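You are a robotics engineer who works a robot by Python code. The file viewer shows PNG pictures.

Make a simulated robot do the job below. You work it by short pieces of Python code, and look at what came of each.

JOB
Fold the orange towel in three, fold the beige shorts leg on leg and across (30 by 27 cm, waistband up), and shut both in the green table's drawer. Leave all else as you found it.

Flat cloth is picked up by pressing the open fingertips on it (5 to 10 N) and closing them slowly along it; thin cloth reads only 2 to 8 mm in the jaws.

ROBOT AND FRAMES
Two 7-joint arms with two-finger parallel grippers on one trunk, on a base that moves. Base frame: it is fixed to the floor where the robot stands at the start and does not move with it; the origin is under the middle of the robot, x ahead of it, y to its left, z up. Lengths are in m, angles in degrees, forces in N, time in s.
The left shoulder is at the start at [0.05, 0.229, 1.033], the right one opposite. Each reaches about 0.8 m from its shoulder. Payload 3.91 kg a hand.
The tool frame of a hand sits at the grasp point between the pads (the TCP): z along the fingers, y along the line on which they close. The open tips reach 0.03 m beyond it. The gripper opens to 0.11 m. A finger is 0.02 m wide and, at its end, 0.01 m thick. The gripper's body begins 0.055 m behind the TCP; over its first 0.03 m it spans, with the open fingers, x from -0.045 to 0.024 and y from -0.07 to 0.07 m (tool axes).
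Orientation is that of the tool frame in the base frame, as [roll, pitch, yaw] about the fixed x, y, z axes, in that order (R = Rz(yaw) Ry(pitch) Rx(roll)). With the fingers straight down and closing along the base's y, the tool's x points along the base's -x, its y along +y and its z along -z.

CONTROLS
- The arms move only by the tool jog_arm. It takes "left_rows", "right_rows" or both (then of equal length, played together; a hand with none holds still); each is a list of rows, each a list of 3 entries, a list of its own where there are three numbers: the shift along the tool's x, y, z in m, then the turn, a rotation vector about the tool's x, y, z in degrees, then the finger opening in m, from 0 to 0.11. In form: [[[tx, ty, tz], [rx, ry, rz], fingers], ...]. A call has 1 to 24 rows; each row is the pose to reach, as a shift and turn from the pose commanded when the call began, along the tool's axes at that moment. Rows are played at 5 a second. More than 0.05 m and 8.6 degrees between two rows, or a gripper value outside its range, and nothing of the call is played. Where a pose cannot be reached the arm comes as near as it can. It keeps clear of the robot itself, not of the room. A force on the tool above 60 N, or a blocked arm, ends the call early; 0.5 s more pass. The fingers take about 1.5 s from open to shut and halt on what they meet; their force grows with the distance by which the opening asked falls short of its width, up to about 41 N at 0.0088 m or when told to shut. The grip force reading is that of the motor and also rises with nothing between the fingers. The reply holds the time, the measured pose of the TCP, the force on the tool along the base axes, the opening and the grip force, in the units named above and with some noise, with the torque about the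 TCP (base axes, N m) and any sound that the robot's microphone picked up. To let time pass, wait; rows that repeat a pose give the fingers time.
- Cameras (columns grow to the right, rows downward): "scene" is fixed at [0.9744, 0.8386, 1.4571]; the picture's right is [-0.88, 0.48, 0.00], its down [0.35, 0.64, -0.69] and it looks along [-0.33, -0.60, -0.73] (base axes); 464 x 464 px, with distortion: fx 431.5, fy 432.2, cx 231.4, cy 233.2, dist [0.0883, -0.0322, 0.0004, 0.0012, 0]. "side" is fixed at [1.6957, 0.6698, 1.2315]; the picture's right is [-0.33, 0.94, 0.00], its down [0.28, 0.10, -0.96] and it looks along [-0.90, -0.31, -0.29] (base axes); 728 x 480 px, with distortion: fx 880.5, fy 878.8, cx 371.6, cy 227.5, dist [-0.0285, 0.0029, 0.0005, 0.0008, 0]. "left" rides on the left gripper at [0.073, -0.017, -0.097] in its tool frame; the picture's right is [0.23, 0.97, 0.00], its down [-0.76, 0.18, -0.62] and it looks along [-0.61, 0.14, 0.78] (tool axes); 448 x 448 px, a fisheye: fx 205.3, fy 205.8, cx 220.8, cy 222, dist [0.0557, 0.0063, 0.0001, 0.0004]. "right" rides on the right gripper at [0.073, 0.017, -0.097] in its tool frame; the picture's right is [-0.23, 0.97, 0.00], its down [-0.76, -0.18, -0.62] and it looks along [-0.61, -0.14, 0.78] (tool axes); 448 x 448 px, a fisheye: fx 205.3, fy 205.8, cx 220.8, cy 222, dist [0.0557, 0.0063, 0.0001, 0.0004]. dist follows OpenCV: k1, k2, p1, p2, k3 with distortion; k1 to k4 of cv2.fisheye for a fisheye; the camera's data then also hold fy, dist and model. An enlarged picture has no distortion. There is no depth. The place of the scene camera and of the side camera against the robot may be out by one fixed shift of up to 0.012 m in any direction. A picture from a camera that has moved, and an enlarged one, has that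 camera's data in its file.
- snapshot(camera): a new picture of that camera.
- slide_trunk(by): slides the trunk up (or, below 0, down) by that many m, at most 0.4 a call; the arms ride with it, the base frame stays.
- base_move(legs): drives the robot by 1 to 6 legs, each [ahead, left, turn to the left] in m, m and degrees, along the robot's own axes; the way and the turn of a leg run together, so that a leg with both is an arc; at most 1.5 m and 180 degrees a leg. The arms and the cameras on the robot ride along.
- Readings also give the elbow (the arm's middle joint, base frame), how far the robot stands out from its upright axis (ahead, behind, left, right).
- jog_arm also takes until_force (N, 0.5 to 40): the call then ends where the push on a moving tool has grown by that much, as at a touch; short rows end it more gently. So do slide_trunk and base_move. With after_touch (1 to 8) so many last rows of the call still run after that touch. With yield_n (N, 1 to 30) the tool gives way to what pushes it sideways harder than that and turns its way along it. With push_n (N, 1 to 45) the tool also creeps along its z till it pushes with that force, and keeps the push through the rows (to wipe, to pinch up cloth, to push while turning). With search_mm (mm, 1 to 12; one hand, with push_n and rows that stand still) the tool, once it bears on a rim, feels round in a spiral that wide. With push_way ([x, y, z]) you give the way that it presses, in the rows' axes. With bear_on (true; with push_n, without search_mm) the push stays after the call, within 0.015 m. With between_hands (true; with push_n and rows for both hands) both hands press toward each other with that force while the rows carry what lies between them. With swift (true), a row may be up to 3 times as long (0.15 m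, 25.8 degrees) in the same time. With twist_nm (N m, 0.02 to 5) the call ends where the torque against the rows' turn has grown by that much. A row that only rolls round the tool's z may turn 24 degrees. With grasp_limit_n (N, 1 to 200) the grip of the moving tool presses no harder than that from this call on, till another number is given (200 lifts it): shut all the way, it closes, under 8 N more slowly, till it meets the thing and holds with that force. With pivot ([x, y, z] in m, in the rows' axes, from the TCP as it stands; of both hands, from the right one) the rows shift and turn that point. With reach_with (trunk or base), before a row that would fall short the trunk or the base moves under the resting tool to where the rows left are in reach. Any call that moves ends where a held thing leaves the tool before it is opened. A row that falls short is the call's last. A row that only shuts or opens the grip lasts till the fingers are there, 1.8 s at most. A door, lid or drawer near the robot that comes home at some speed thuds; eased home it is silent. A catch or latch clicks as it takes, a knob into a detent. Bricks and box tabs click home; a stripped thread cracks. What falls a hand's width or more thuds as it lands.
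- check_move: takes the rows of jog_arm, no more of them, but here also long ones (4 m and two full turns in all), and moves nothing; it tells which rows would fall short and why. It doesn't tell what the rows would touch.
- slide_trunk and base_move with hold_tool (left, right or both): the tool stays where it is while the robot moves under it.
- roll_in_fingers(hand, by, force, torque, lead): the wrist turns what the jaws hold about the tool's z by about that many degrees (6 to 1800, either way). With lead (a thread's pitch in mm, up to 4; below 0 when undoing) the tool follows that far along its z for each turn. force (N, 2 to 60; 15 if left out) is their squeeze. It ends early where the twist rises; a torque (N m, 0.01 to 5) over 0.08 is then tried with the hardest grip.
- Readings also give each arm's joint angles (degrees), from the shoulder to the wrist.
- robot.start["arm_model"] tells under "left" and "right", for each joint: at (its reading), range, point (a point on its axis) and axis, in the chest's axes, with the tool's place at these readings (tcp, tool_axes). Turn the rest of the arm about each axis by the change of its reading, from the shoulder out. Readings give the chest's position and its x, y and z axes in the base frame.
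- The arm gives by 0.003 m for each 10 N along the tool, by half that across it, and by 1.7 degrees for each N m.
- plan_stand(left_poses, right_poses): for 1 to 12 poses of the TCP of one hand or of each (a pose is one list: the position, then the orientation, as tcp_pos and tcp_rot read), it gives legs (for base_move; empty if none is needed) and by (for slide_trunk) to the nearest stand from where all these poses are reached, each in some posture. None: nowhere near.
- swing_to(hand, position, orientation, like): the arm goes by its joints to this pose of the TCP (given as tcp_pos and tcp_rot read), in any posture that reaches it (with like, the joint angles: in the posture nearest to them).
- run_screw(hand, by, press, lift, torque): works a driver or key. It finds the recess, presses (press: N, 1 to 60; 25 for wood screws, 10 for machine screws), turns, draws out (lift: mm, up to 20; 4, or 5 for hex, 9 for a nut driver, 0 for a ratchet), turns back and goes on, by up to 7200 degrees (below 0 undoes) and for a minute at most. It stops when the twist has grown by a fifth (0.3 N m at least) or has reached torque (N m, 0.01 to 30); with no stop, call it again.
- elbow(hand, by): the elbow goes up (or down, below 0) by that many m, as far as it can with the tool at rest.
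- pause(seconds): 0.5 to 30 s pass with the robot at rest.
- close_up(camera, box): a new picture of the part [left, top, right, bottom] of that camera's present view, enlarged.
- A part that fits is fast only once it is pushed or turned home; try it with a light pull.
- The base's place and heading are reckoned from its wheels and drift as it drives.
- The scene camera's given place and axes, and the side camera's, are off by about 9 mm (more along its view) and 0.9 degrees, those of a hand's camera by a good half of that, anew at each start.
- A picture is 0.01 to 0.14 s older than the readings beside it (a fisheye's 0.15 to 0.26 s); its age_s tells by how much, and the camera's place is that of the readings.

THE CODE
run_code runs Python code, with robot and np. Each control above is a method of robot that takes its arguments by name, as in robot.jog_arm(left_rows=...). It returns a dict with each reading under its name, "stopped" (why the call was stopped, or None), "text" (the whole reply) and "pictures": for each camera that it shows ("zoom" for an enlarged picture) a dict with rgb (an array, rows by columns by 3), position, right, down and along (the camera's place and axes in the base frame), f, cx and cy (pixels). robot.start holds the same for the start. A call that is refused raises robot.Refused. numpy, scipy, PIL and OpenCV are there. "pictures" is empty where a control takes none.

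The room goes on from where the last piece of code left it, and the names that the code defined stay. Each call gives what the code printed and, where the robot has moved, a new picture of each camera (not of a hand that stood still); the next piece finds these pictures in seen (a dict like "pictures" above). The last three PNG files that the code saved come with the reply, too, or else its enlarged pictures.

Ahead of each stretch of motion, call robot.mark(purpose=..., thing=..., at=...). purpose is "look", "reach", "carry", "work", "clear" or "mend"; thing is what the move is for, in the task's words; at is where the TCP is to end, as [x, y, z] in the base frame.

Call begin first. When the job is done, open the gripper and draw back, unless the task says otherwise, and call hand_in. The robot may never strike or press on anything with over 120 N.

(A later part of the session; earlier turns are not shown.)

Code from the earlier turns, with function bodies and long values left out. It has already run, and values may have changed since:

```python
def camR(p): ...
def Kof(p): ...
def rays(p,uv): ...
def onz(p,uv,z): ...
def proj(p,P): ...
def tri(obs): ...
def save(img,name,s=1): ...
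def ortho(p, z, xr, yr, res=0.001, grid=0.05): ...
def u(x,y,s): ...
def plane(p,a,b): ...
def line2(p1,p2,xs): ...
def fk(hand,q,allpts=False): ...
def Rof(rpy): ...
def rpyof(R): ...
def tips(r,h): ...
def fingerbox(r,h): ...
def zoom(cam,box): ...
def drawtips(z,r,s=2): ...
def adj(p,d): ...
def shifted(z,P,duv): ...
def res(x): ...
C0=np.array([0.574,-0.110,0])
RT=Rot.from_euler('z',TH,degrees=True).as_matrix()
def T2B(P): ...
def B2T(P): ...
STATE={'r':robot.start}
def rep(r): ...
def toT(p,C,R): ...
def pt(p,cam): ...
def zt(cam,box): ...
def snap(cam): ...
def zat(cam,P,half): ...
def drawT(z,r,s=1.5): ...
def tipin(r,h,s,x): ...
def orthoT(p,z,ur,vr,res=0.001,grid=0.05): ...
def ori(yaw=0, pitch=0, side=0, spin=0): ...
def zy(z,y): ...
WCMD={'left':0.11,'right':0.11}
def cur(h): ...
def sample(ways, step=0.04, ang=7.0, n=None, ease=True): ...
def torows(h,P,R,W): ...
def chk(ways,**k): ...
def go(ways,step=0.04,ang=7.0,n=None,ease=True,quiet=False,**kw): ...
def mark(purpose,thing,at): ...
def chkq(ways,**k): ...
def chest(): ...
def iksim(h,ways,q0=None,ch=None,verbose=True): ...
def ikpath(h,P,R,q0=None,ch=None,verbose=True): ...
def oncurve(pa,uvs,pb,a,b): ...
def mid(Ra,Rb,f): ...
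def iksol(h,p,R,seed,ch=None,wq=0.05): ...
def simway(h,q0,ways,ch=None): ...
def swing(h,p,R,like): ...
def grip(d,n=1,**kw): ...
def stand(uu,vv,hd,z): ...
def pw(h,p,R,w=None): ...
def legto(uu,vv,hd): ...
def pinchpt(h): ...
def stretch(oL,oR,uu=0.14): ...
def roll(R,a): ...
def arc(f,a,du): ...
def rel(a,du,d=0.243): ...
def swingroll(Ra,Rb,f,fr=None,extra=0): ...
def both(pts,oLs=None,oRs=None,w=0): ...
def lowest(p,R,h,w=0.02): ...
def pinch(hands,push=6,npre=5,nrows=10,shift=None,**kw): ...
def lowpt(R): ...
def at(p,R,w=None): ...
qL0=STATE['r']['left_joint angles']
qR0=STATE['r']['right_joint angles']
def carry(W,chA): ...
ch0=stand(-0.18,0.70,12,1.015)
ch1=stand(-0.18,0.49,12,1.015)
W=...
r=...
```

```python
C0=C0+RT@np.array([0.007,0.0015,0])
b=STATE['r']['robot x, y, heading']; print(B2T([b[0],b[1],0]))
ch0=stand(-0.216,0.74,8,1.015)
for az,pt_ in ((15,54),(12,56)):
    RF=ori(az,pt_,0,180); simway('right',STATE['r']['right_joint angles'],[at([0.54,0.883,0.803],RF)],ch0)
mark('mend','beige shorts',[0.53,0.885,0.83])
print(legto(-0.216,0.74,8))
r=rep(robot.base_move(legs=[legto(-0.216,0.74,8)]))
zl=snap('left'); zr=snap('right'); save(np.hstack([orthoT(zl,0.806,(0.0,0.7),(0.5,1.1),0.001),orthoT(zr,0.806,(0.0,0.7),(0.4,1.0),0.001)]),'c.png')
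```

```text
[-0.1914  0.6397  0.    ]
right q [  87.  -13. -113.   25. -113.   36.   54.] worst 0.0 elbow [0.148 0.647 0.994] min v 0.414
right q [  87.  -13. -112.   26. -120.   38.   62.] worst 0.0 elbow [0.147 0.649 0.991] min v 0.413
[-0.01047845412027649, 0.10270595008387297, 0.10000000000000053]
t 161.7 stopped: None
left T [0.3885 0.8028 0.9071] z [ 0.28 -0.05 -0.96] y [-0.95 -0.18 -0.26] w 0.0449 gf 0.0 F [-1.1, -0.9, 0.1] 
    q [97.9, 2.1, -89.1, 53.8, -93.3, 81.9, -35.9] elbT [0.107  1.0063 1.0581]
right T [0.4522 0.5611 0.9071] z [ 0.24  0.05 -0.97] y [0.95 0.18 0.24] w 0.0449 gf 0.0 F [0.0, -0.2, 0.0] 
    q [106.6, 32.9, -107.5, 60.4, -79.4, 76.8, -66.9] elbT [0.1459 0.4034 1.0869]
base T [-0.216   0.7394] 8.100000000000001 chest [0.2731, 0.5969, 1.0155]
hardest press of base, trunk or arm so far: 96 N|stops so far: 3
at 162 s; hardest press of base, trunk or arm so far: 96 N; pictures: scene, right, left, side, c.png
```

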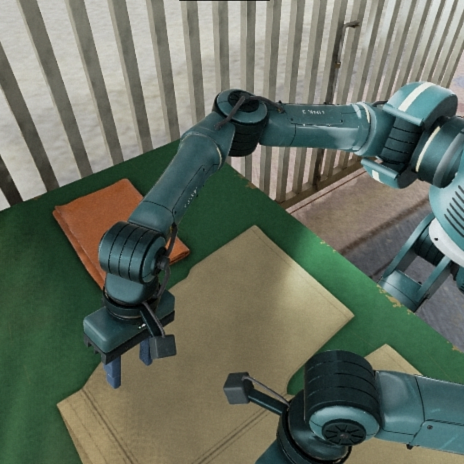

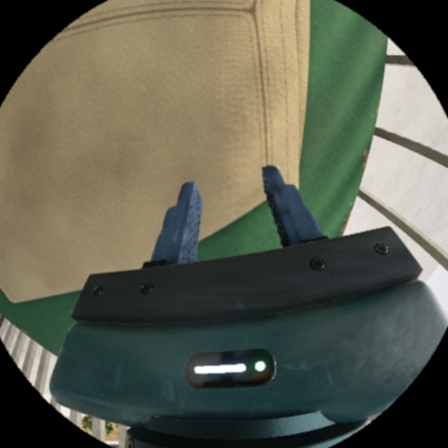

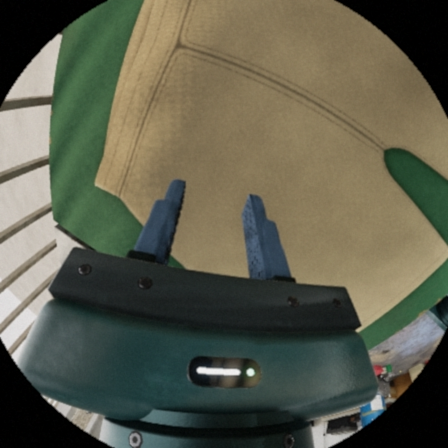

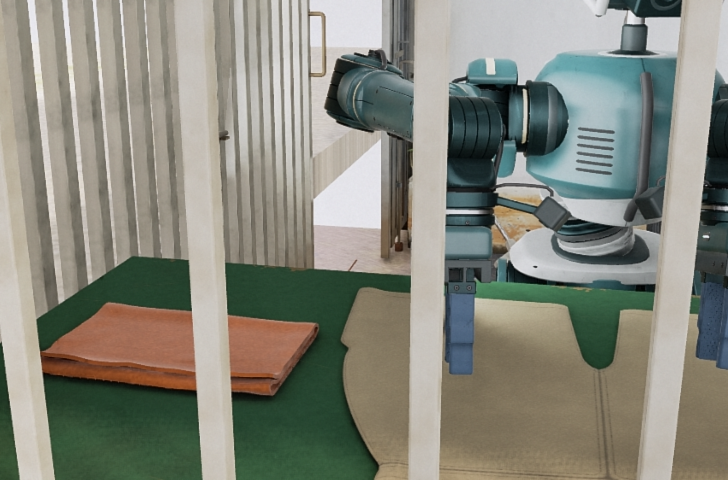

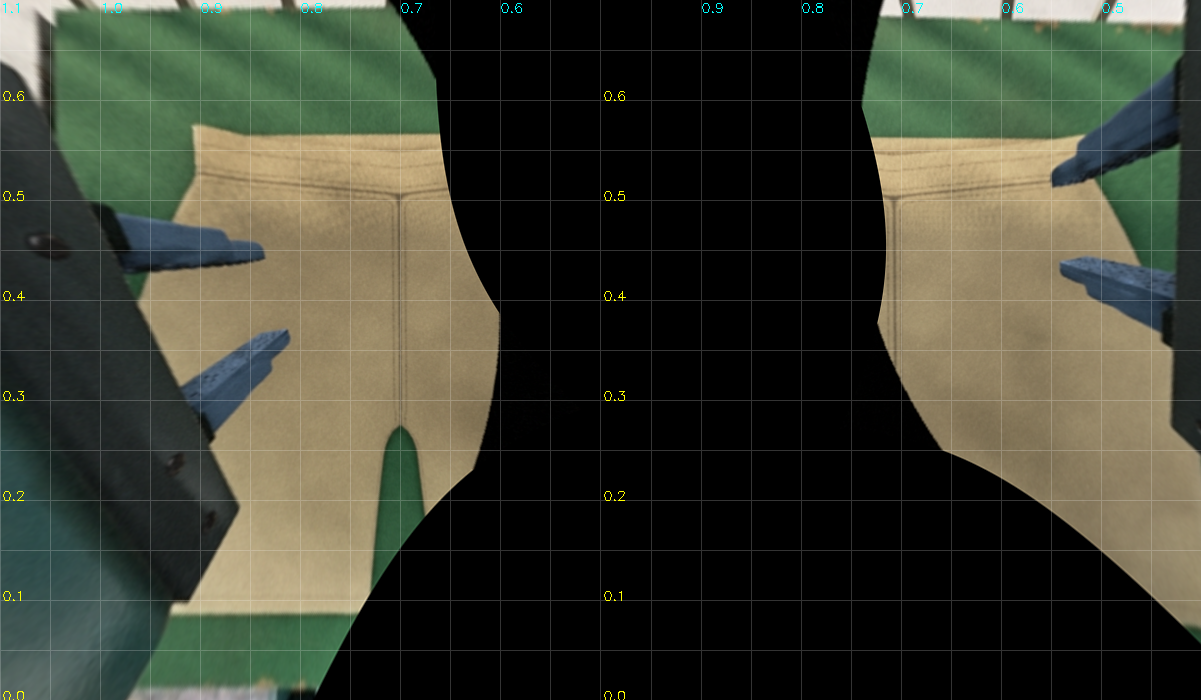

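```python
GN=ori(-3,0,0,0); GF=ori(15,54,0,180)
W={'left':[at([0.25,0.95,0.87],ori(0,6,0,45),0.042),at([0.118,0.998,0.826],GN,0.04)],
   'right':[at([0.52,0.72,0.875],ori(10,36,0,-135),0.042),at([0.535,0.885,0.828],GF,0.04)]}
W2={'left':W['left']+[at([0.118,0.998,0.80],GN,0.04)],'right':W['right']+[at([0.542,0.885,0.80],GF,0.04)]}
N,txt=chkq(W2); print(N,txt)
if txt.startswith('every row'):
    mark('reach','beige shorts',W2['right'][-1][0])
    r=go(W,ang=7.5)
    zl=snap('left'); zr=snap('right')
    save(np.hstack([orthoT(zl,0.808,(0.03,0.23),(0.9,1.1),0.0004,0.01),orthoT(zr,0.808,(0.45,0.65),(0.78,0.98),0.0004,0.01)]),'c.png')
    zl=zt('left',[110,70,330,290]); zr=zt('right',[120,70,340,290]); save(np.hstack([zl['rgb'],zr['rgb']]),'a.png',1.6)
```

```text
18 every row is in reach
t 165.3 stopped: None
left T [0.1178 0.9982 0.8564] z [ 0.  0. -1.] y [0.05 1.   0.  ] w 0.0418 gf 0.1 F [-0.5, -0.1, 0.1] 
    q [94.7, 57.5, -89.1, 124.6, -85.2, 92.5, -123.8] elbT [-0.053   1.2455  1.031 ]
right T [0.5166 0.8805 0.8536] z [ 0.78  0.21 -0.59] y [ 0.26 -0.97 -0.  ] w 0.0418 gf 0.1 F [0.1, -0.5, 0.0] 
    q [91.4, -11.3, -114.8, 29.9, -110.6, 38.0, 56.7] elbT [0.1527 0.6383 1.0151]
base T [-0.216   0.7397] 8.100000000000001 chest [0.2728, 0.5967, 1.0158]
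left joints allow a turn about the tool's z of: [40.0, -290.0]|right joints allow a turn about the tool's z of: [120.0, -230.0]|hardest press of base, trunk or arm so far: 96 N|stops so far: 3
at 165 s; hardest press of base, trunk or arm so far: 96 N; pictures: scene, right, left, side, c.png, a.png
```

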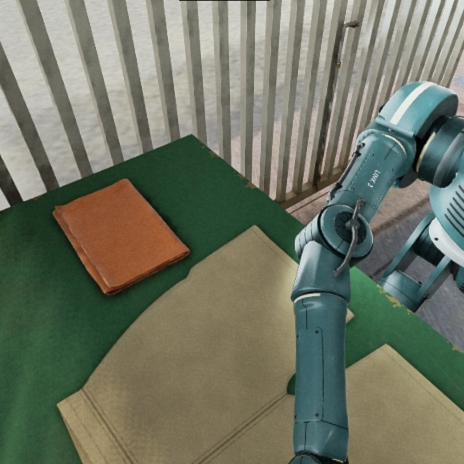

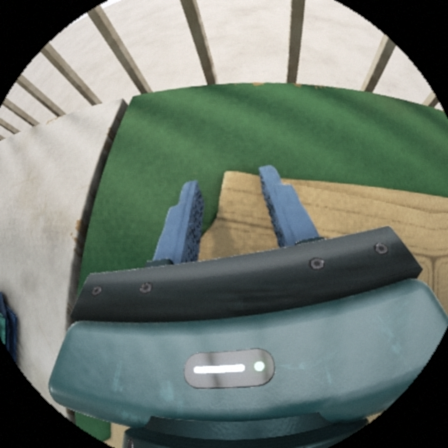

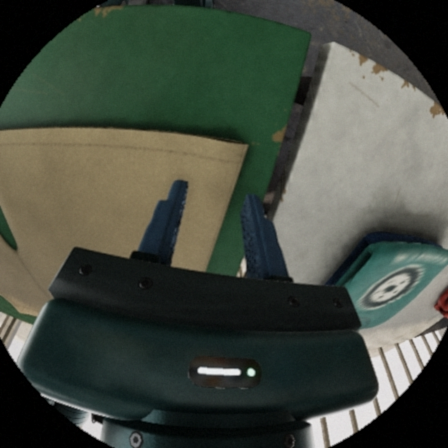

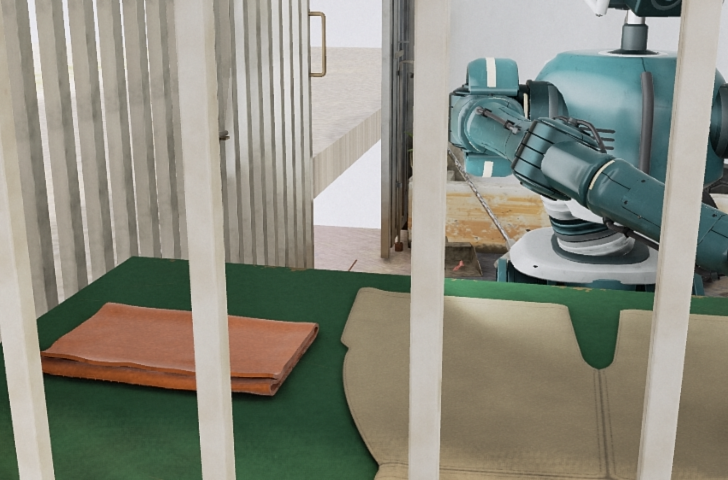

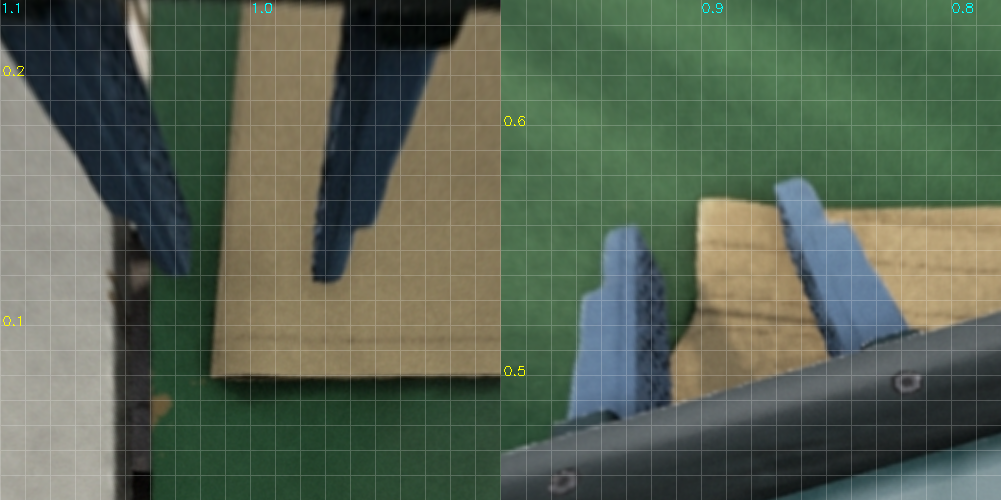

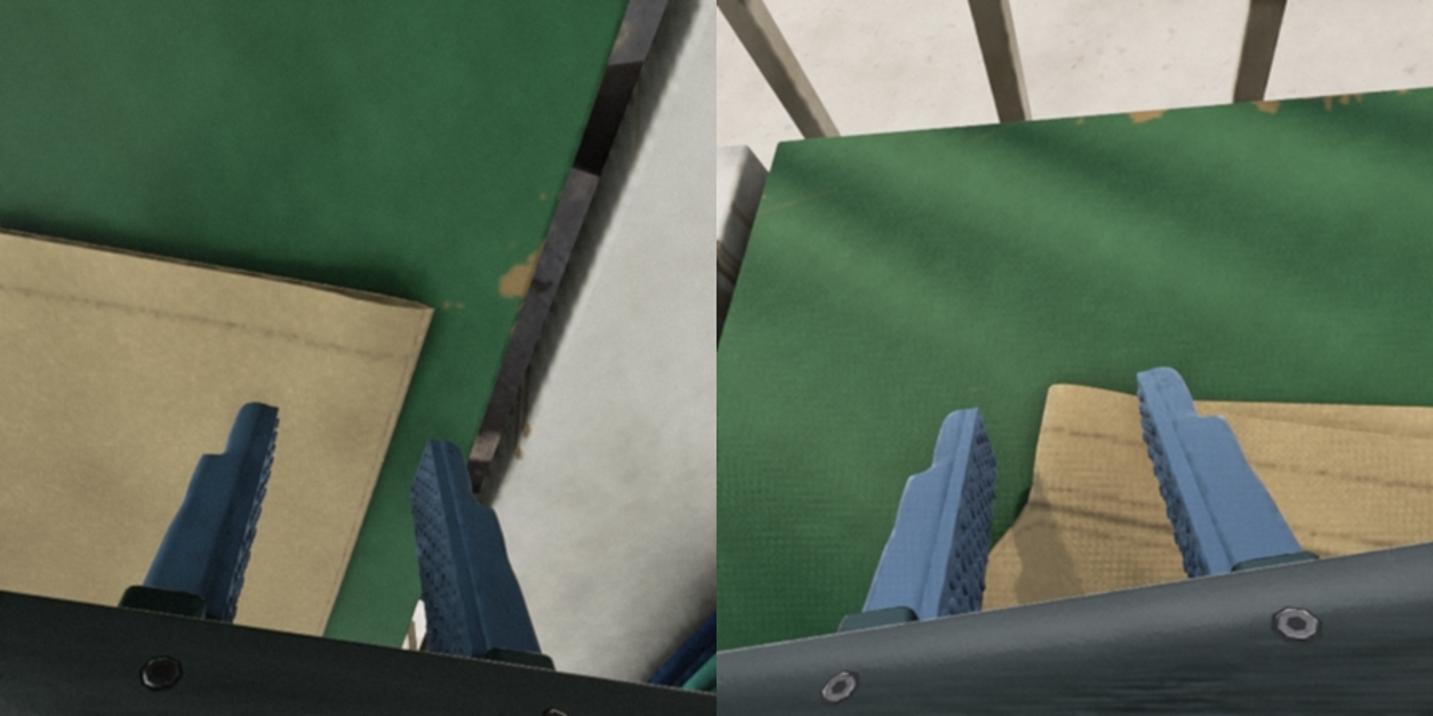

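```python
def pinch(hands,push=6,npre=4,nrows=7,shift=None,wlast=0.011,**kw):
    kwr={}
    for h in hands:
        w0=WCMD[h]; R=cur(h)[1]; rows=[[[0,0,0],[0,0,0],w0]]*npre
        ws=list(np.linspace(w0,wlast,nrows+1)[1:])+[0,0]
        for i,w in enumerate(ws):
            fs=1.0 if i==len(ws)-1 else min(1,(w0-0.5*(w+(ws[i-1] if i else w0)))/(w0-0.006))
            s=np.zeros(3) if shift is None else np.array(shift[h])*fs
            rows=rows+[[(s@R).tolist(),[0,0,0],float(w)]]
        kwr[h+'_rows']=rows; WCMD[h]=0.0
    return rep(robot.jog_arm(push_n=push,**kwr,**kw))
r=go({'left':[at([0.112,0.997,0.811],GN,0.04)],'right':[at([0.542,0.887,0.811],GF,0.04)]},n=3,quiet=True)
if not r['stopped']: r=pinch(['left'],6,shift={'left':[-0.001,-0.016,0]})
if not r['stopped']:
    R=cur('right')[1]
    r=pinch(['right'],6,shift={'right':0.016*R[:,1]},push_way=(np.array([0,0,-1.])@R).tolist())
zl=zt('left',[130,90,310,270]); zr=zt('right',[140,90,320,270]); save(np.hstack([zl['rgb'],zr['rgb']]),'a.png',1.6)
```

```text
t 169.1 stopped: None
left T [0.1117 0.9816 0.8336] z [ 0. -0. -1.] y [ 0.05  1.   -0.  ] w 0.0034 gf 12.3 F [0.2, 1.1, 4.7] 
    q [91.7, 55.4, -90.3, 126.6, -88.7, 90.2, -119.7] elbT [-0.0424  1.2401  1.0211]
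right T [0.5251 0.8828 0.837 ] z [ 0.78  0.21 -0.59] y [ 0.26 -0.97  0.  ] w 0.0418 gf 0.0 F [0.1, -0.7, -0.1] 
    q [86.7, -16.4, -112.6, 17.3, -107.2, 35.5, 47.3] elbT [0.1397 0.6633 0.9911]
base T [-0.216   0.7397] 8.100000000000001 chest [0.2726, 0.5967, 1.0158]
left joints allow a turn about the tool's z of: [50.0, -290.0]|hardest press of base, trunk or arm so far: 96 N|stops so far: 3
t 172.3 stopped: None
left T [0.1115 0.9814 0.8336] z [ 0.01 -0.   -1.  ] y [ 0.05  1.   -0.  ] w 0.0034 gf 12.2 F [1.0, 0.6, 4.6] 
    q [91.6, 55.4, -90.3, 126.6, -88.8, 90.1, -119.7] elbT [-0.0424  1.2401  1.0211]
right T [0.5276 0.8694 0.8304] z [ 0.79  0.21 -0.58] y [ 0.26 -0.96  0.  ] w 0.0038 gf 10.3 F [-1.1, 1.3, 6.3] 
    q [87.6, -12.2, -114.8, 24.3, -110.4, 34.4, 53.3] elbT [0.1502 0.6427 0.9949]
base T [-0.216   0.7397] 8.100000000000001 chest [0.2721, 0.597, 1.0162]
right joints allow a turn about the tool's z of: [120.0, -220.0]|hardest press of base, trunk or arm so far: 96 N|stops so far: 3
at 172 s; hardest press of base, trunk or arm so far: 96 N; pictures: scene, right, left, side, a.png
```

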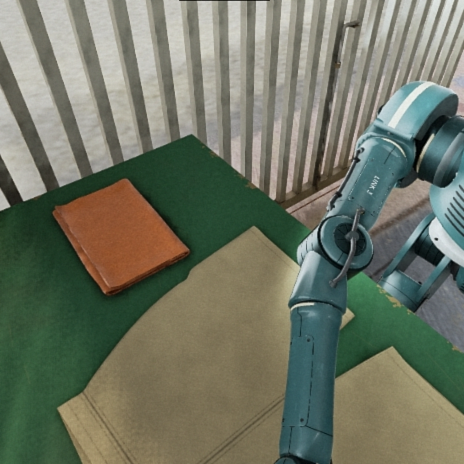

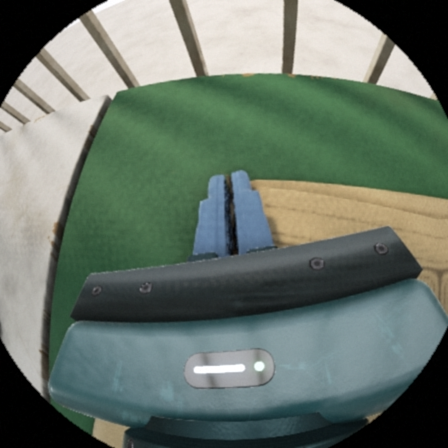

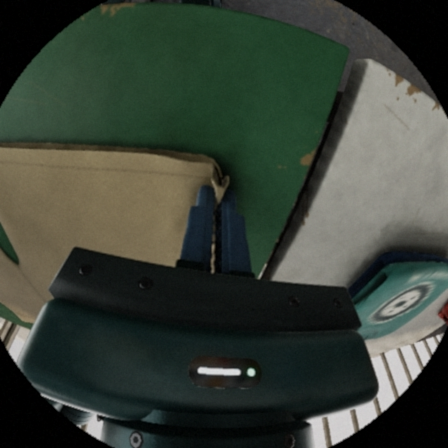

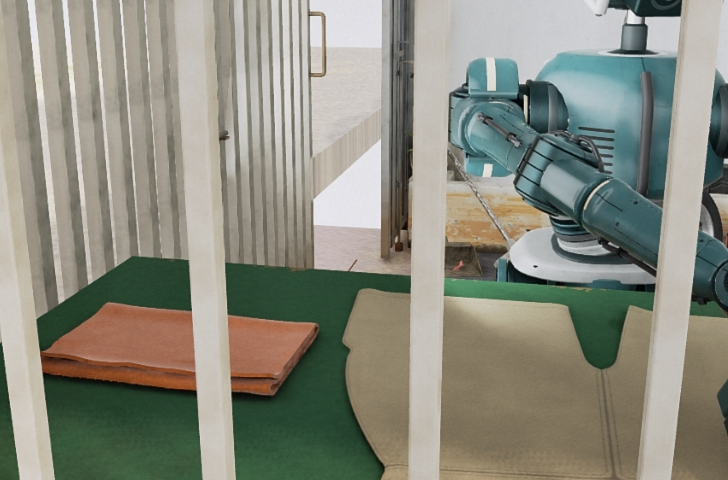

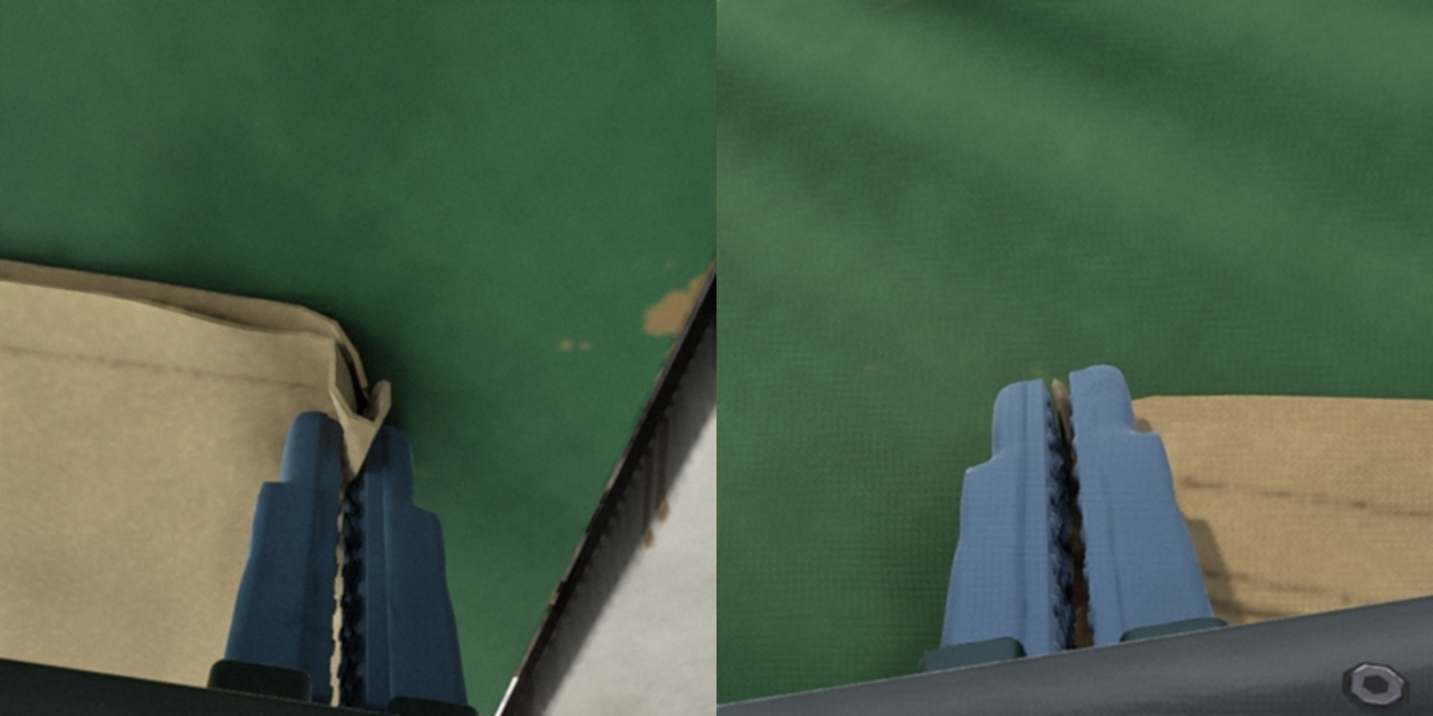

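```python
zc=zt('scene',[20,360,124,464]); zd=zt('scene',[210,190,310,290]); ze=zt('side',[540,280,680,400])
save(np.hstack([zc['rgb'],zd['rgb']]),'a.png',1.5); save(orthoT(snap('scene'),0.806,(0.0,0.65),(0.3,0.95),0.0007,0.05),'b.png')
REF={'left':np.array([0,0,0.03]),'right':np.array([-0.01,0,0.03])}
def ref(h): p,R=cur(h); return p+R@REF[h]
def rw(h,p,R,w=0): return (np.array(p,float)-R@REF[h],R,w)
print(ref('left'),ref('right'))
c,Rch=chest(); ch1=(c+[0,-0.21,0],Rch)
def stage1(): return {'left':[rw('left',[0.112,0.972,0.83],GN),rw('left',[0.112,0.90,0.935],ori(-2,0,0,0)),rw('left',[0.113,0.812,1.047],ori(0,0,0,0))],
   'right':[rw('right',[0.545,0.871,0.815],GF),rw('right',[0.545,0.845,0.858],roll(ori(14,53,0,180),5)),rw('right',[0.544,0.808,0.905],roll(ori(12,52,0,180),12))]}
print(chkq(stage1()))
for sd in (10,0,-10):
    W={'left':[rw('left',[0.113,0.602,1.047],ori(0,0,0,0)),rw('left',[0.112,0.51,0.95],ori(0,0,sd/2,0)),rw('left',[0.112,0.43,0.826],ori(0,0,sd,0))],
       'right':[rw('right',[0.544,0.598,0.905],roll(ori(12,52,0,180),12)),rw('right',[0.545,0.565,0.865],roll(ori(6,48,0,180),25)),rw('right',[0.545,0.537,0.822],roll(ori(0,44,0,180),35))]}
    print(sd,chkq(carry(W,ch1)))
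print(lowest(*W['right'][-1][:2],'right',0.02))
```

```text
[0.1116 0.9814 0.8036] [0.5456 0.8743 0.8048]
(9, 'every row is in reach')
10 (22, 'left hand would fall short: row 21, 22 (row 21: the arm would meet the other arm; short by 0.021 m and 1.0 degrees; the last pose is in reach with the trunk moved by 0.15 m; with reach_with the robot looks for a place from which the rows are in reach)')
0 (22, 'every row is in reach')
-10 (22, 'every row is in reach')
{'body': np.float64(0.835), 'tip': np.float64(0.814), 'cam': np.float64(0.934)}
at 172 s; hardest press of base, trunk or arm so far: 96 N; pictures: scene, side, a.png, b.png
```

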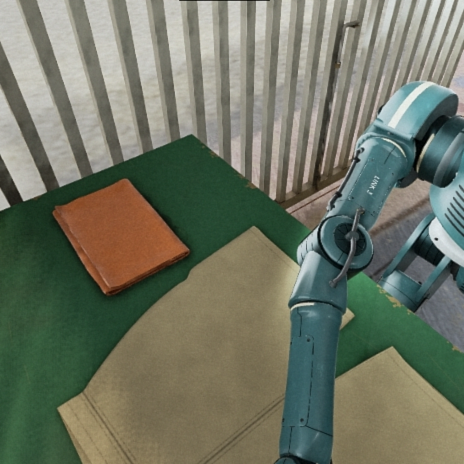

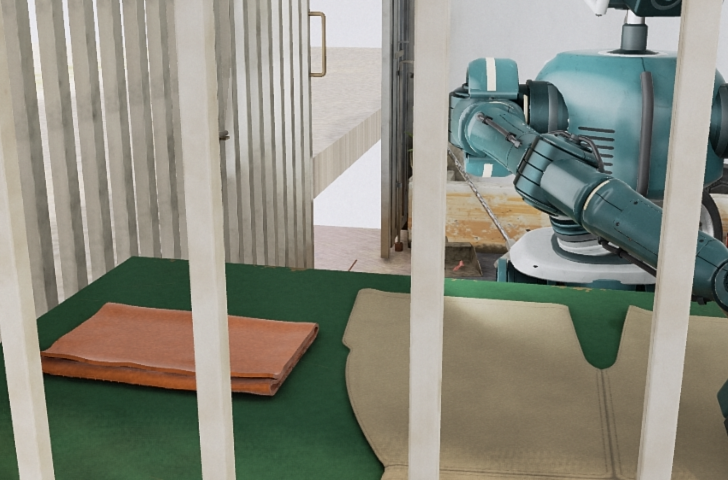

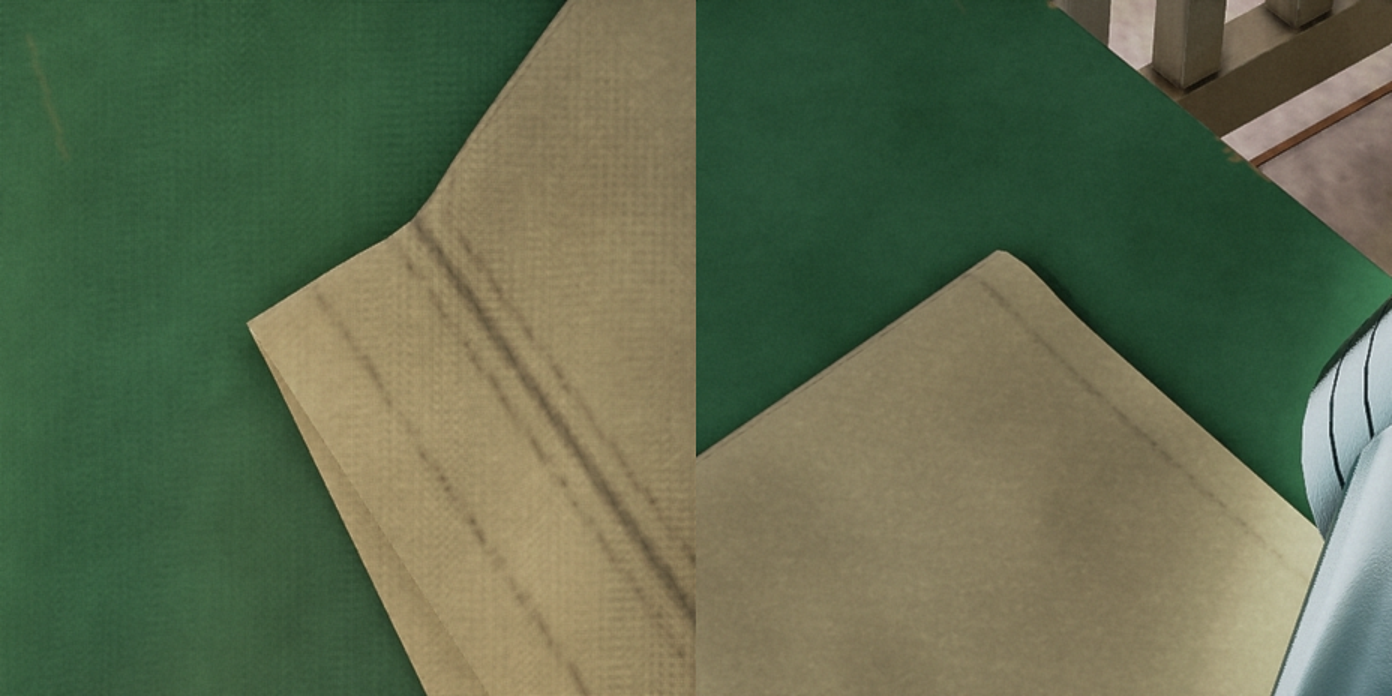

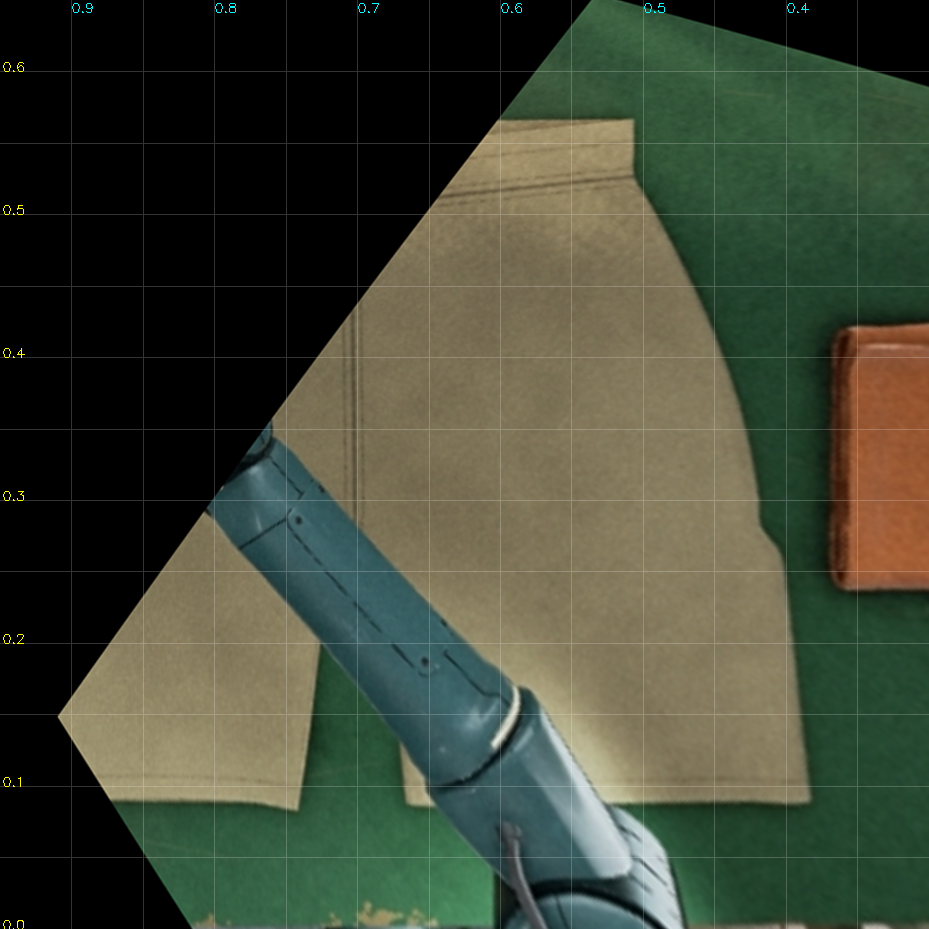

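```python
mark('work','beige shorts',[0.525,0.535,0.845])
r=go(stage1(),step=0.025,quiet=True)
if not r['stopped']:
    r=rep(robot.base_move(legs=[legto(-0.218,0.53,8.1)]))
    print(ref('left'),ref('right'))
    za=zt('scene',[60,120,464,464]); save(za['rgb'],'a.png',2)
    zb=zt('side',[330,130,728,480]); save(zb['rgb'],'b.png',1.5)
```

```text
t 178.3 stopped: None
left T [0.111  0.6061 1.0739] z [-0.  0. -1.] y [0.01 1.   0.  ] w 0.0029 gf 10.3 F [0.7, 0.6, -1.0] 
    q [124.0, 19.4, -81.8, 97.9, -54.5, 103.2, -103.3] elbT [0.0307 0.8838 1.1849]
right T [0.5257 0.5942 0.9273] z [ 0.77  0.16 -0.62] y [ 0.08 -0.98 -0.16] w 0.0034 gf 8.4 F [-1.0, -0.5, 0.0] 
    q [101.5, 3.6, -110.9, 46.8, -107.9, 45.8, 66.5] elbT [0.1654 0.3545 1.071 ]
base T [-0.2149  0.5344] 8.0 chest [0.296, 0.3934, 1.0155]
hardest press of base, trunk or arm so far: 96 N|stops so far: 3
[0.1109 0.6062 1.0439] [0.5424 0.5997 0.901 ]
at 180 s; hardest press of base, trunk or arm so far: 96 N; pictures: scene, right, left, side, a.png, b.png
```

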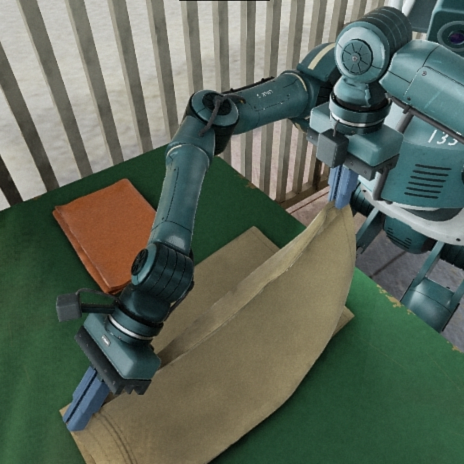

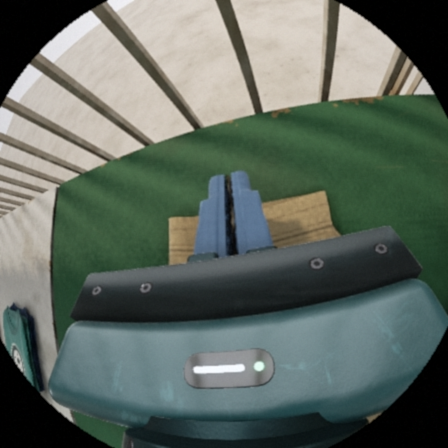

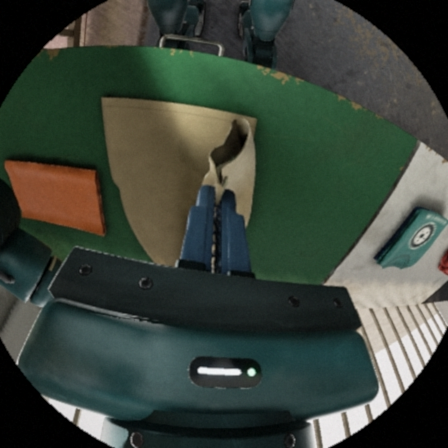

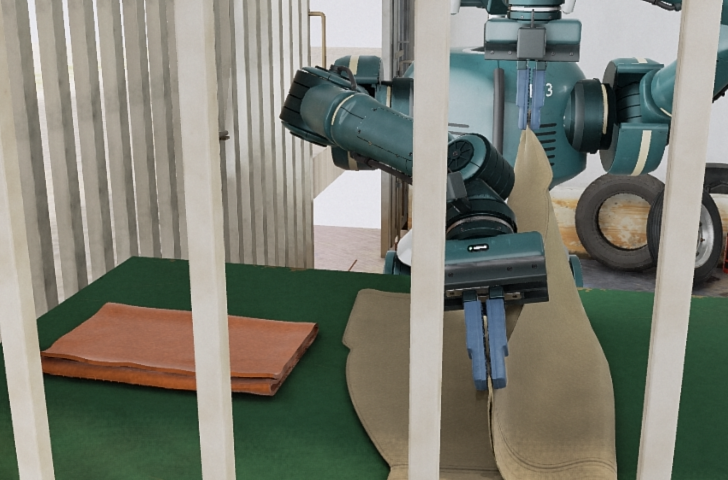

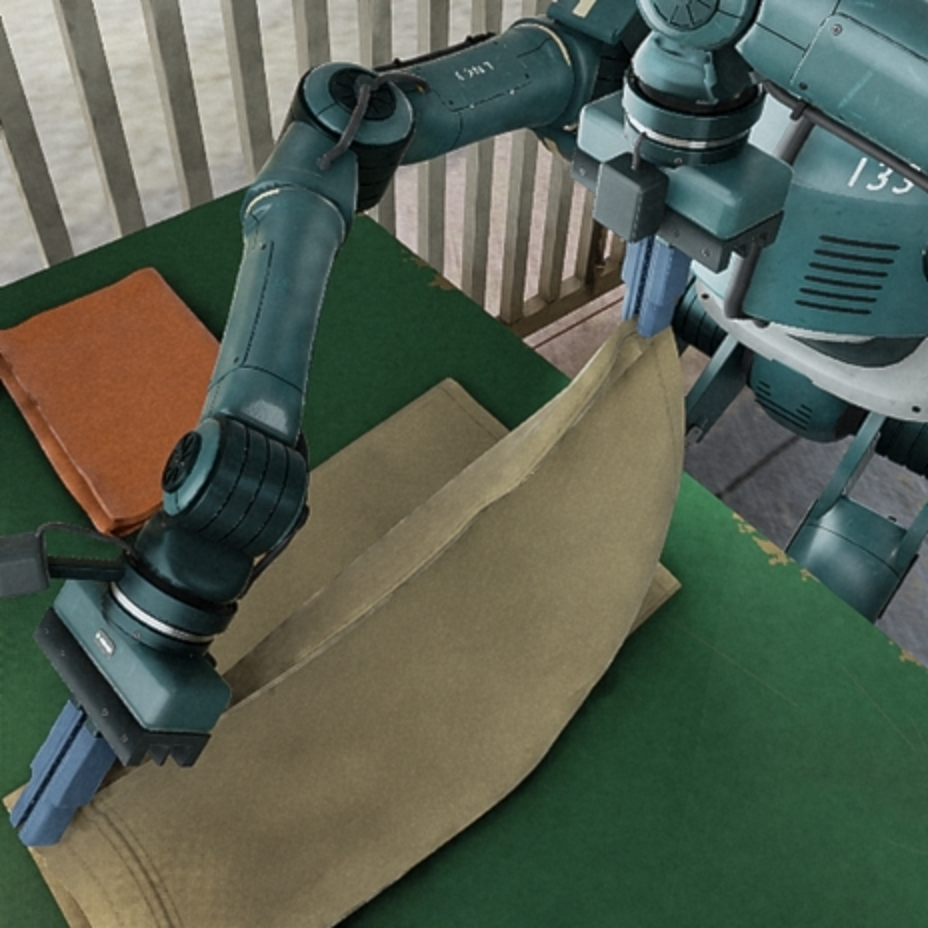

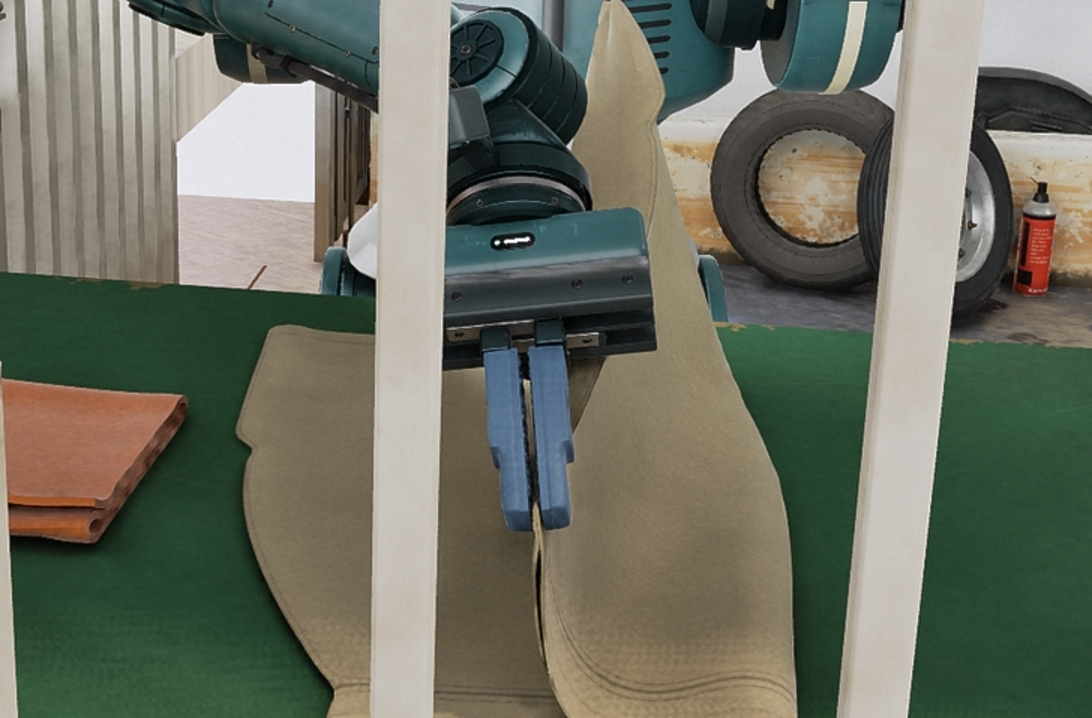

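```python
zl=snap('left'); print('hem corners by left cam',onz(zl,[(102,97),(256,118)],0.805))
W={'left':[rw('left',[0.113,0.525,0.988],ori(0,0,0,0)),rw('left',[0.114,0.458,0.90],ori(0,0,-2,0)),rw('left',[0.115,0.426,0.824],ori(0,0,-3,0))],
   'right':[rw('right',[0.544,0.572,0.878],roll(ori(8,49,0,180),22)),rw('right',[0.545,0.549,0.85],roll(ori(3,46,0,180),31)),rw('right',[0.546,0.538,0.822],roll(ori(0,44,0,180),38))]}
N,txt=chkq(W,step=0.03); print(N,txt)
if txt.startswith('every row'):
    r=go(W,step=0.03); print(ref('left'),ref('right'))
    za=zt('scene',[30,160,400,464]); save(za['rgb'],'a.png',2)
    zb=zt('side',[300,230,680,480]); save(zb['rgb'],'b.png',1.5)
    zl=snap('left'); zr=snap('right'); save(np.hstack([zl['rgb'],zr['rgb']]),'c.png',1.7)
```

```text
hem corners by left cam [[0.0859 0.3836 0.805 ]
 [0.0791 0.663  0.805 ]]
12 every row is in reach
t 182.5 stopped: None
left T [0.1149 0.427  0.8541] z [ 0.   -0.06 -1.  ] y [-0.    1.   -0.06] w 0.0029 gf 10.2 F [0.8, 0.3, -0.3] 
    q [106.3, -10.2, -98.6, 90.8, -73.8, 75.5, -89.6] elbT [0.0961 0.7334 1.0969]
right T [0.5298 0.5315 0.849 ] z [ 0.7  -0.   -0.72] y [-0.44 -0.79 -0.43] w 0.0034 gf 8.8 F [-1.0, -1.2, -0.1] 
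    q [94.9, 6.4, -110.9, 45.0, -110.3, 51.4, 99.2] elbT [0.1708 0.3396 1.035 ]
base T [-0.2149  0.5341] 8.0 chest [0.296, 0.3929, 1.0151]
left joints allow a turn about the tool's z of: [80.0, -80.0]|right joints allow a turn about the tool's z of: [70.0, -270.0]|hardest press of base, trunk or arm so far: 96 N|stops so far: 3
[0.1149 0.4253 0.8241] [0.545  0.5376 0.822 ]
at 183 s; hardest press of base, trunk or arm so far: 96 N; pictures: scene, right, left, side, a.png, b.png, c.png
```

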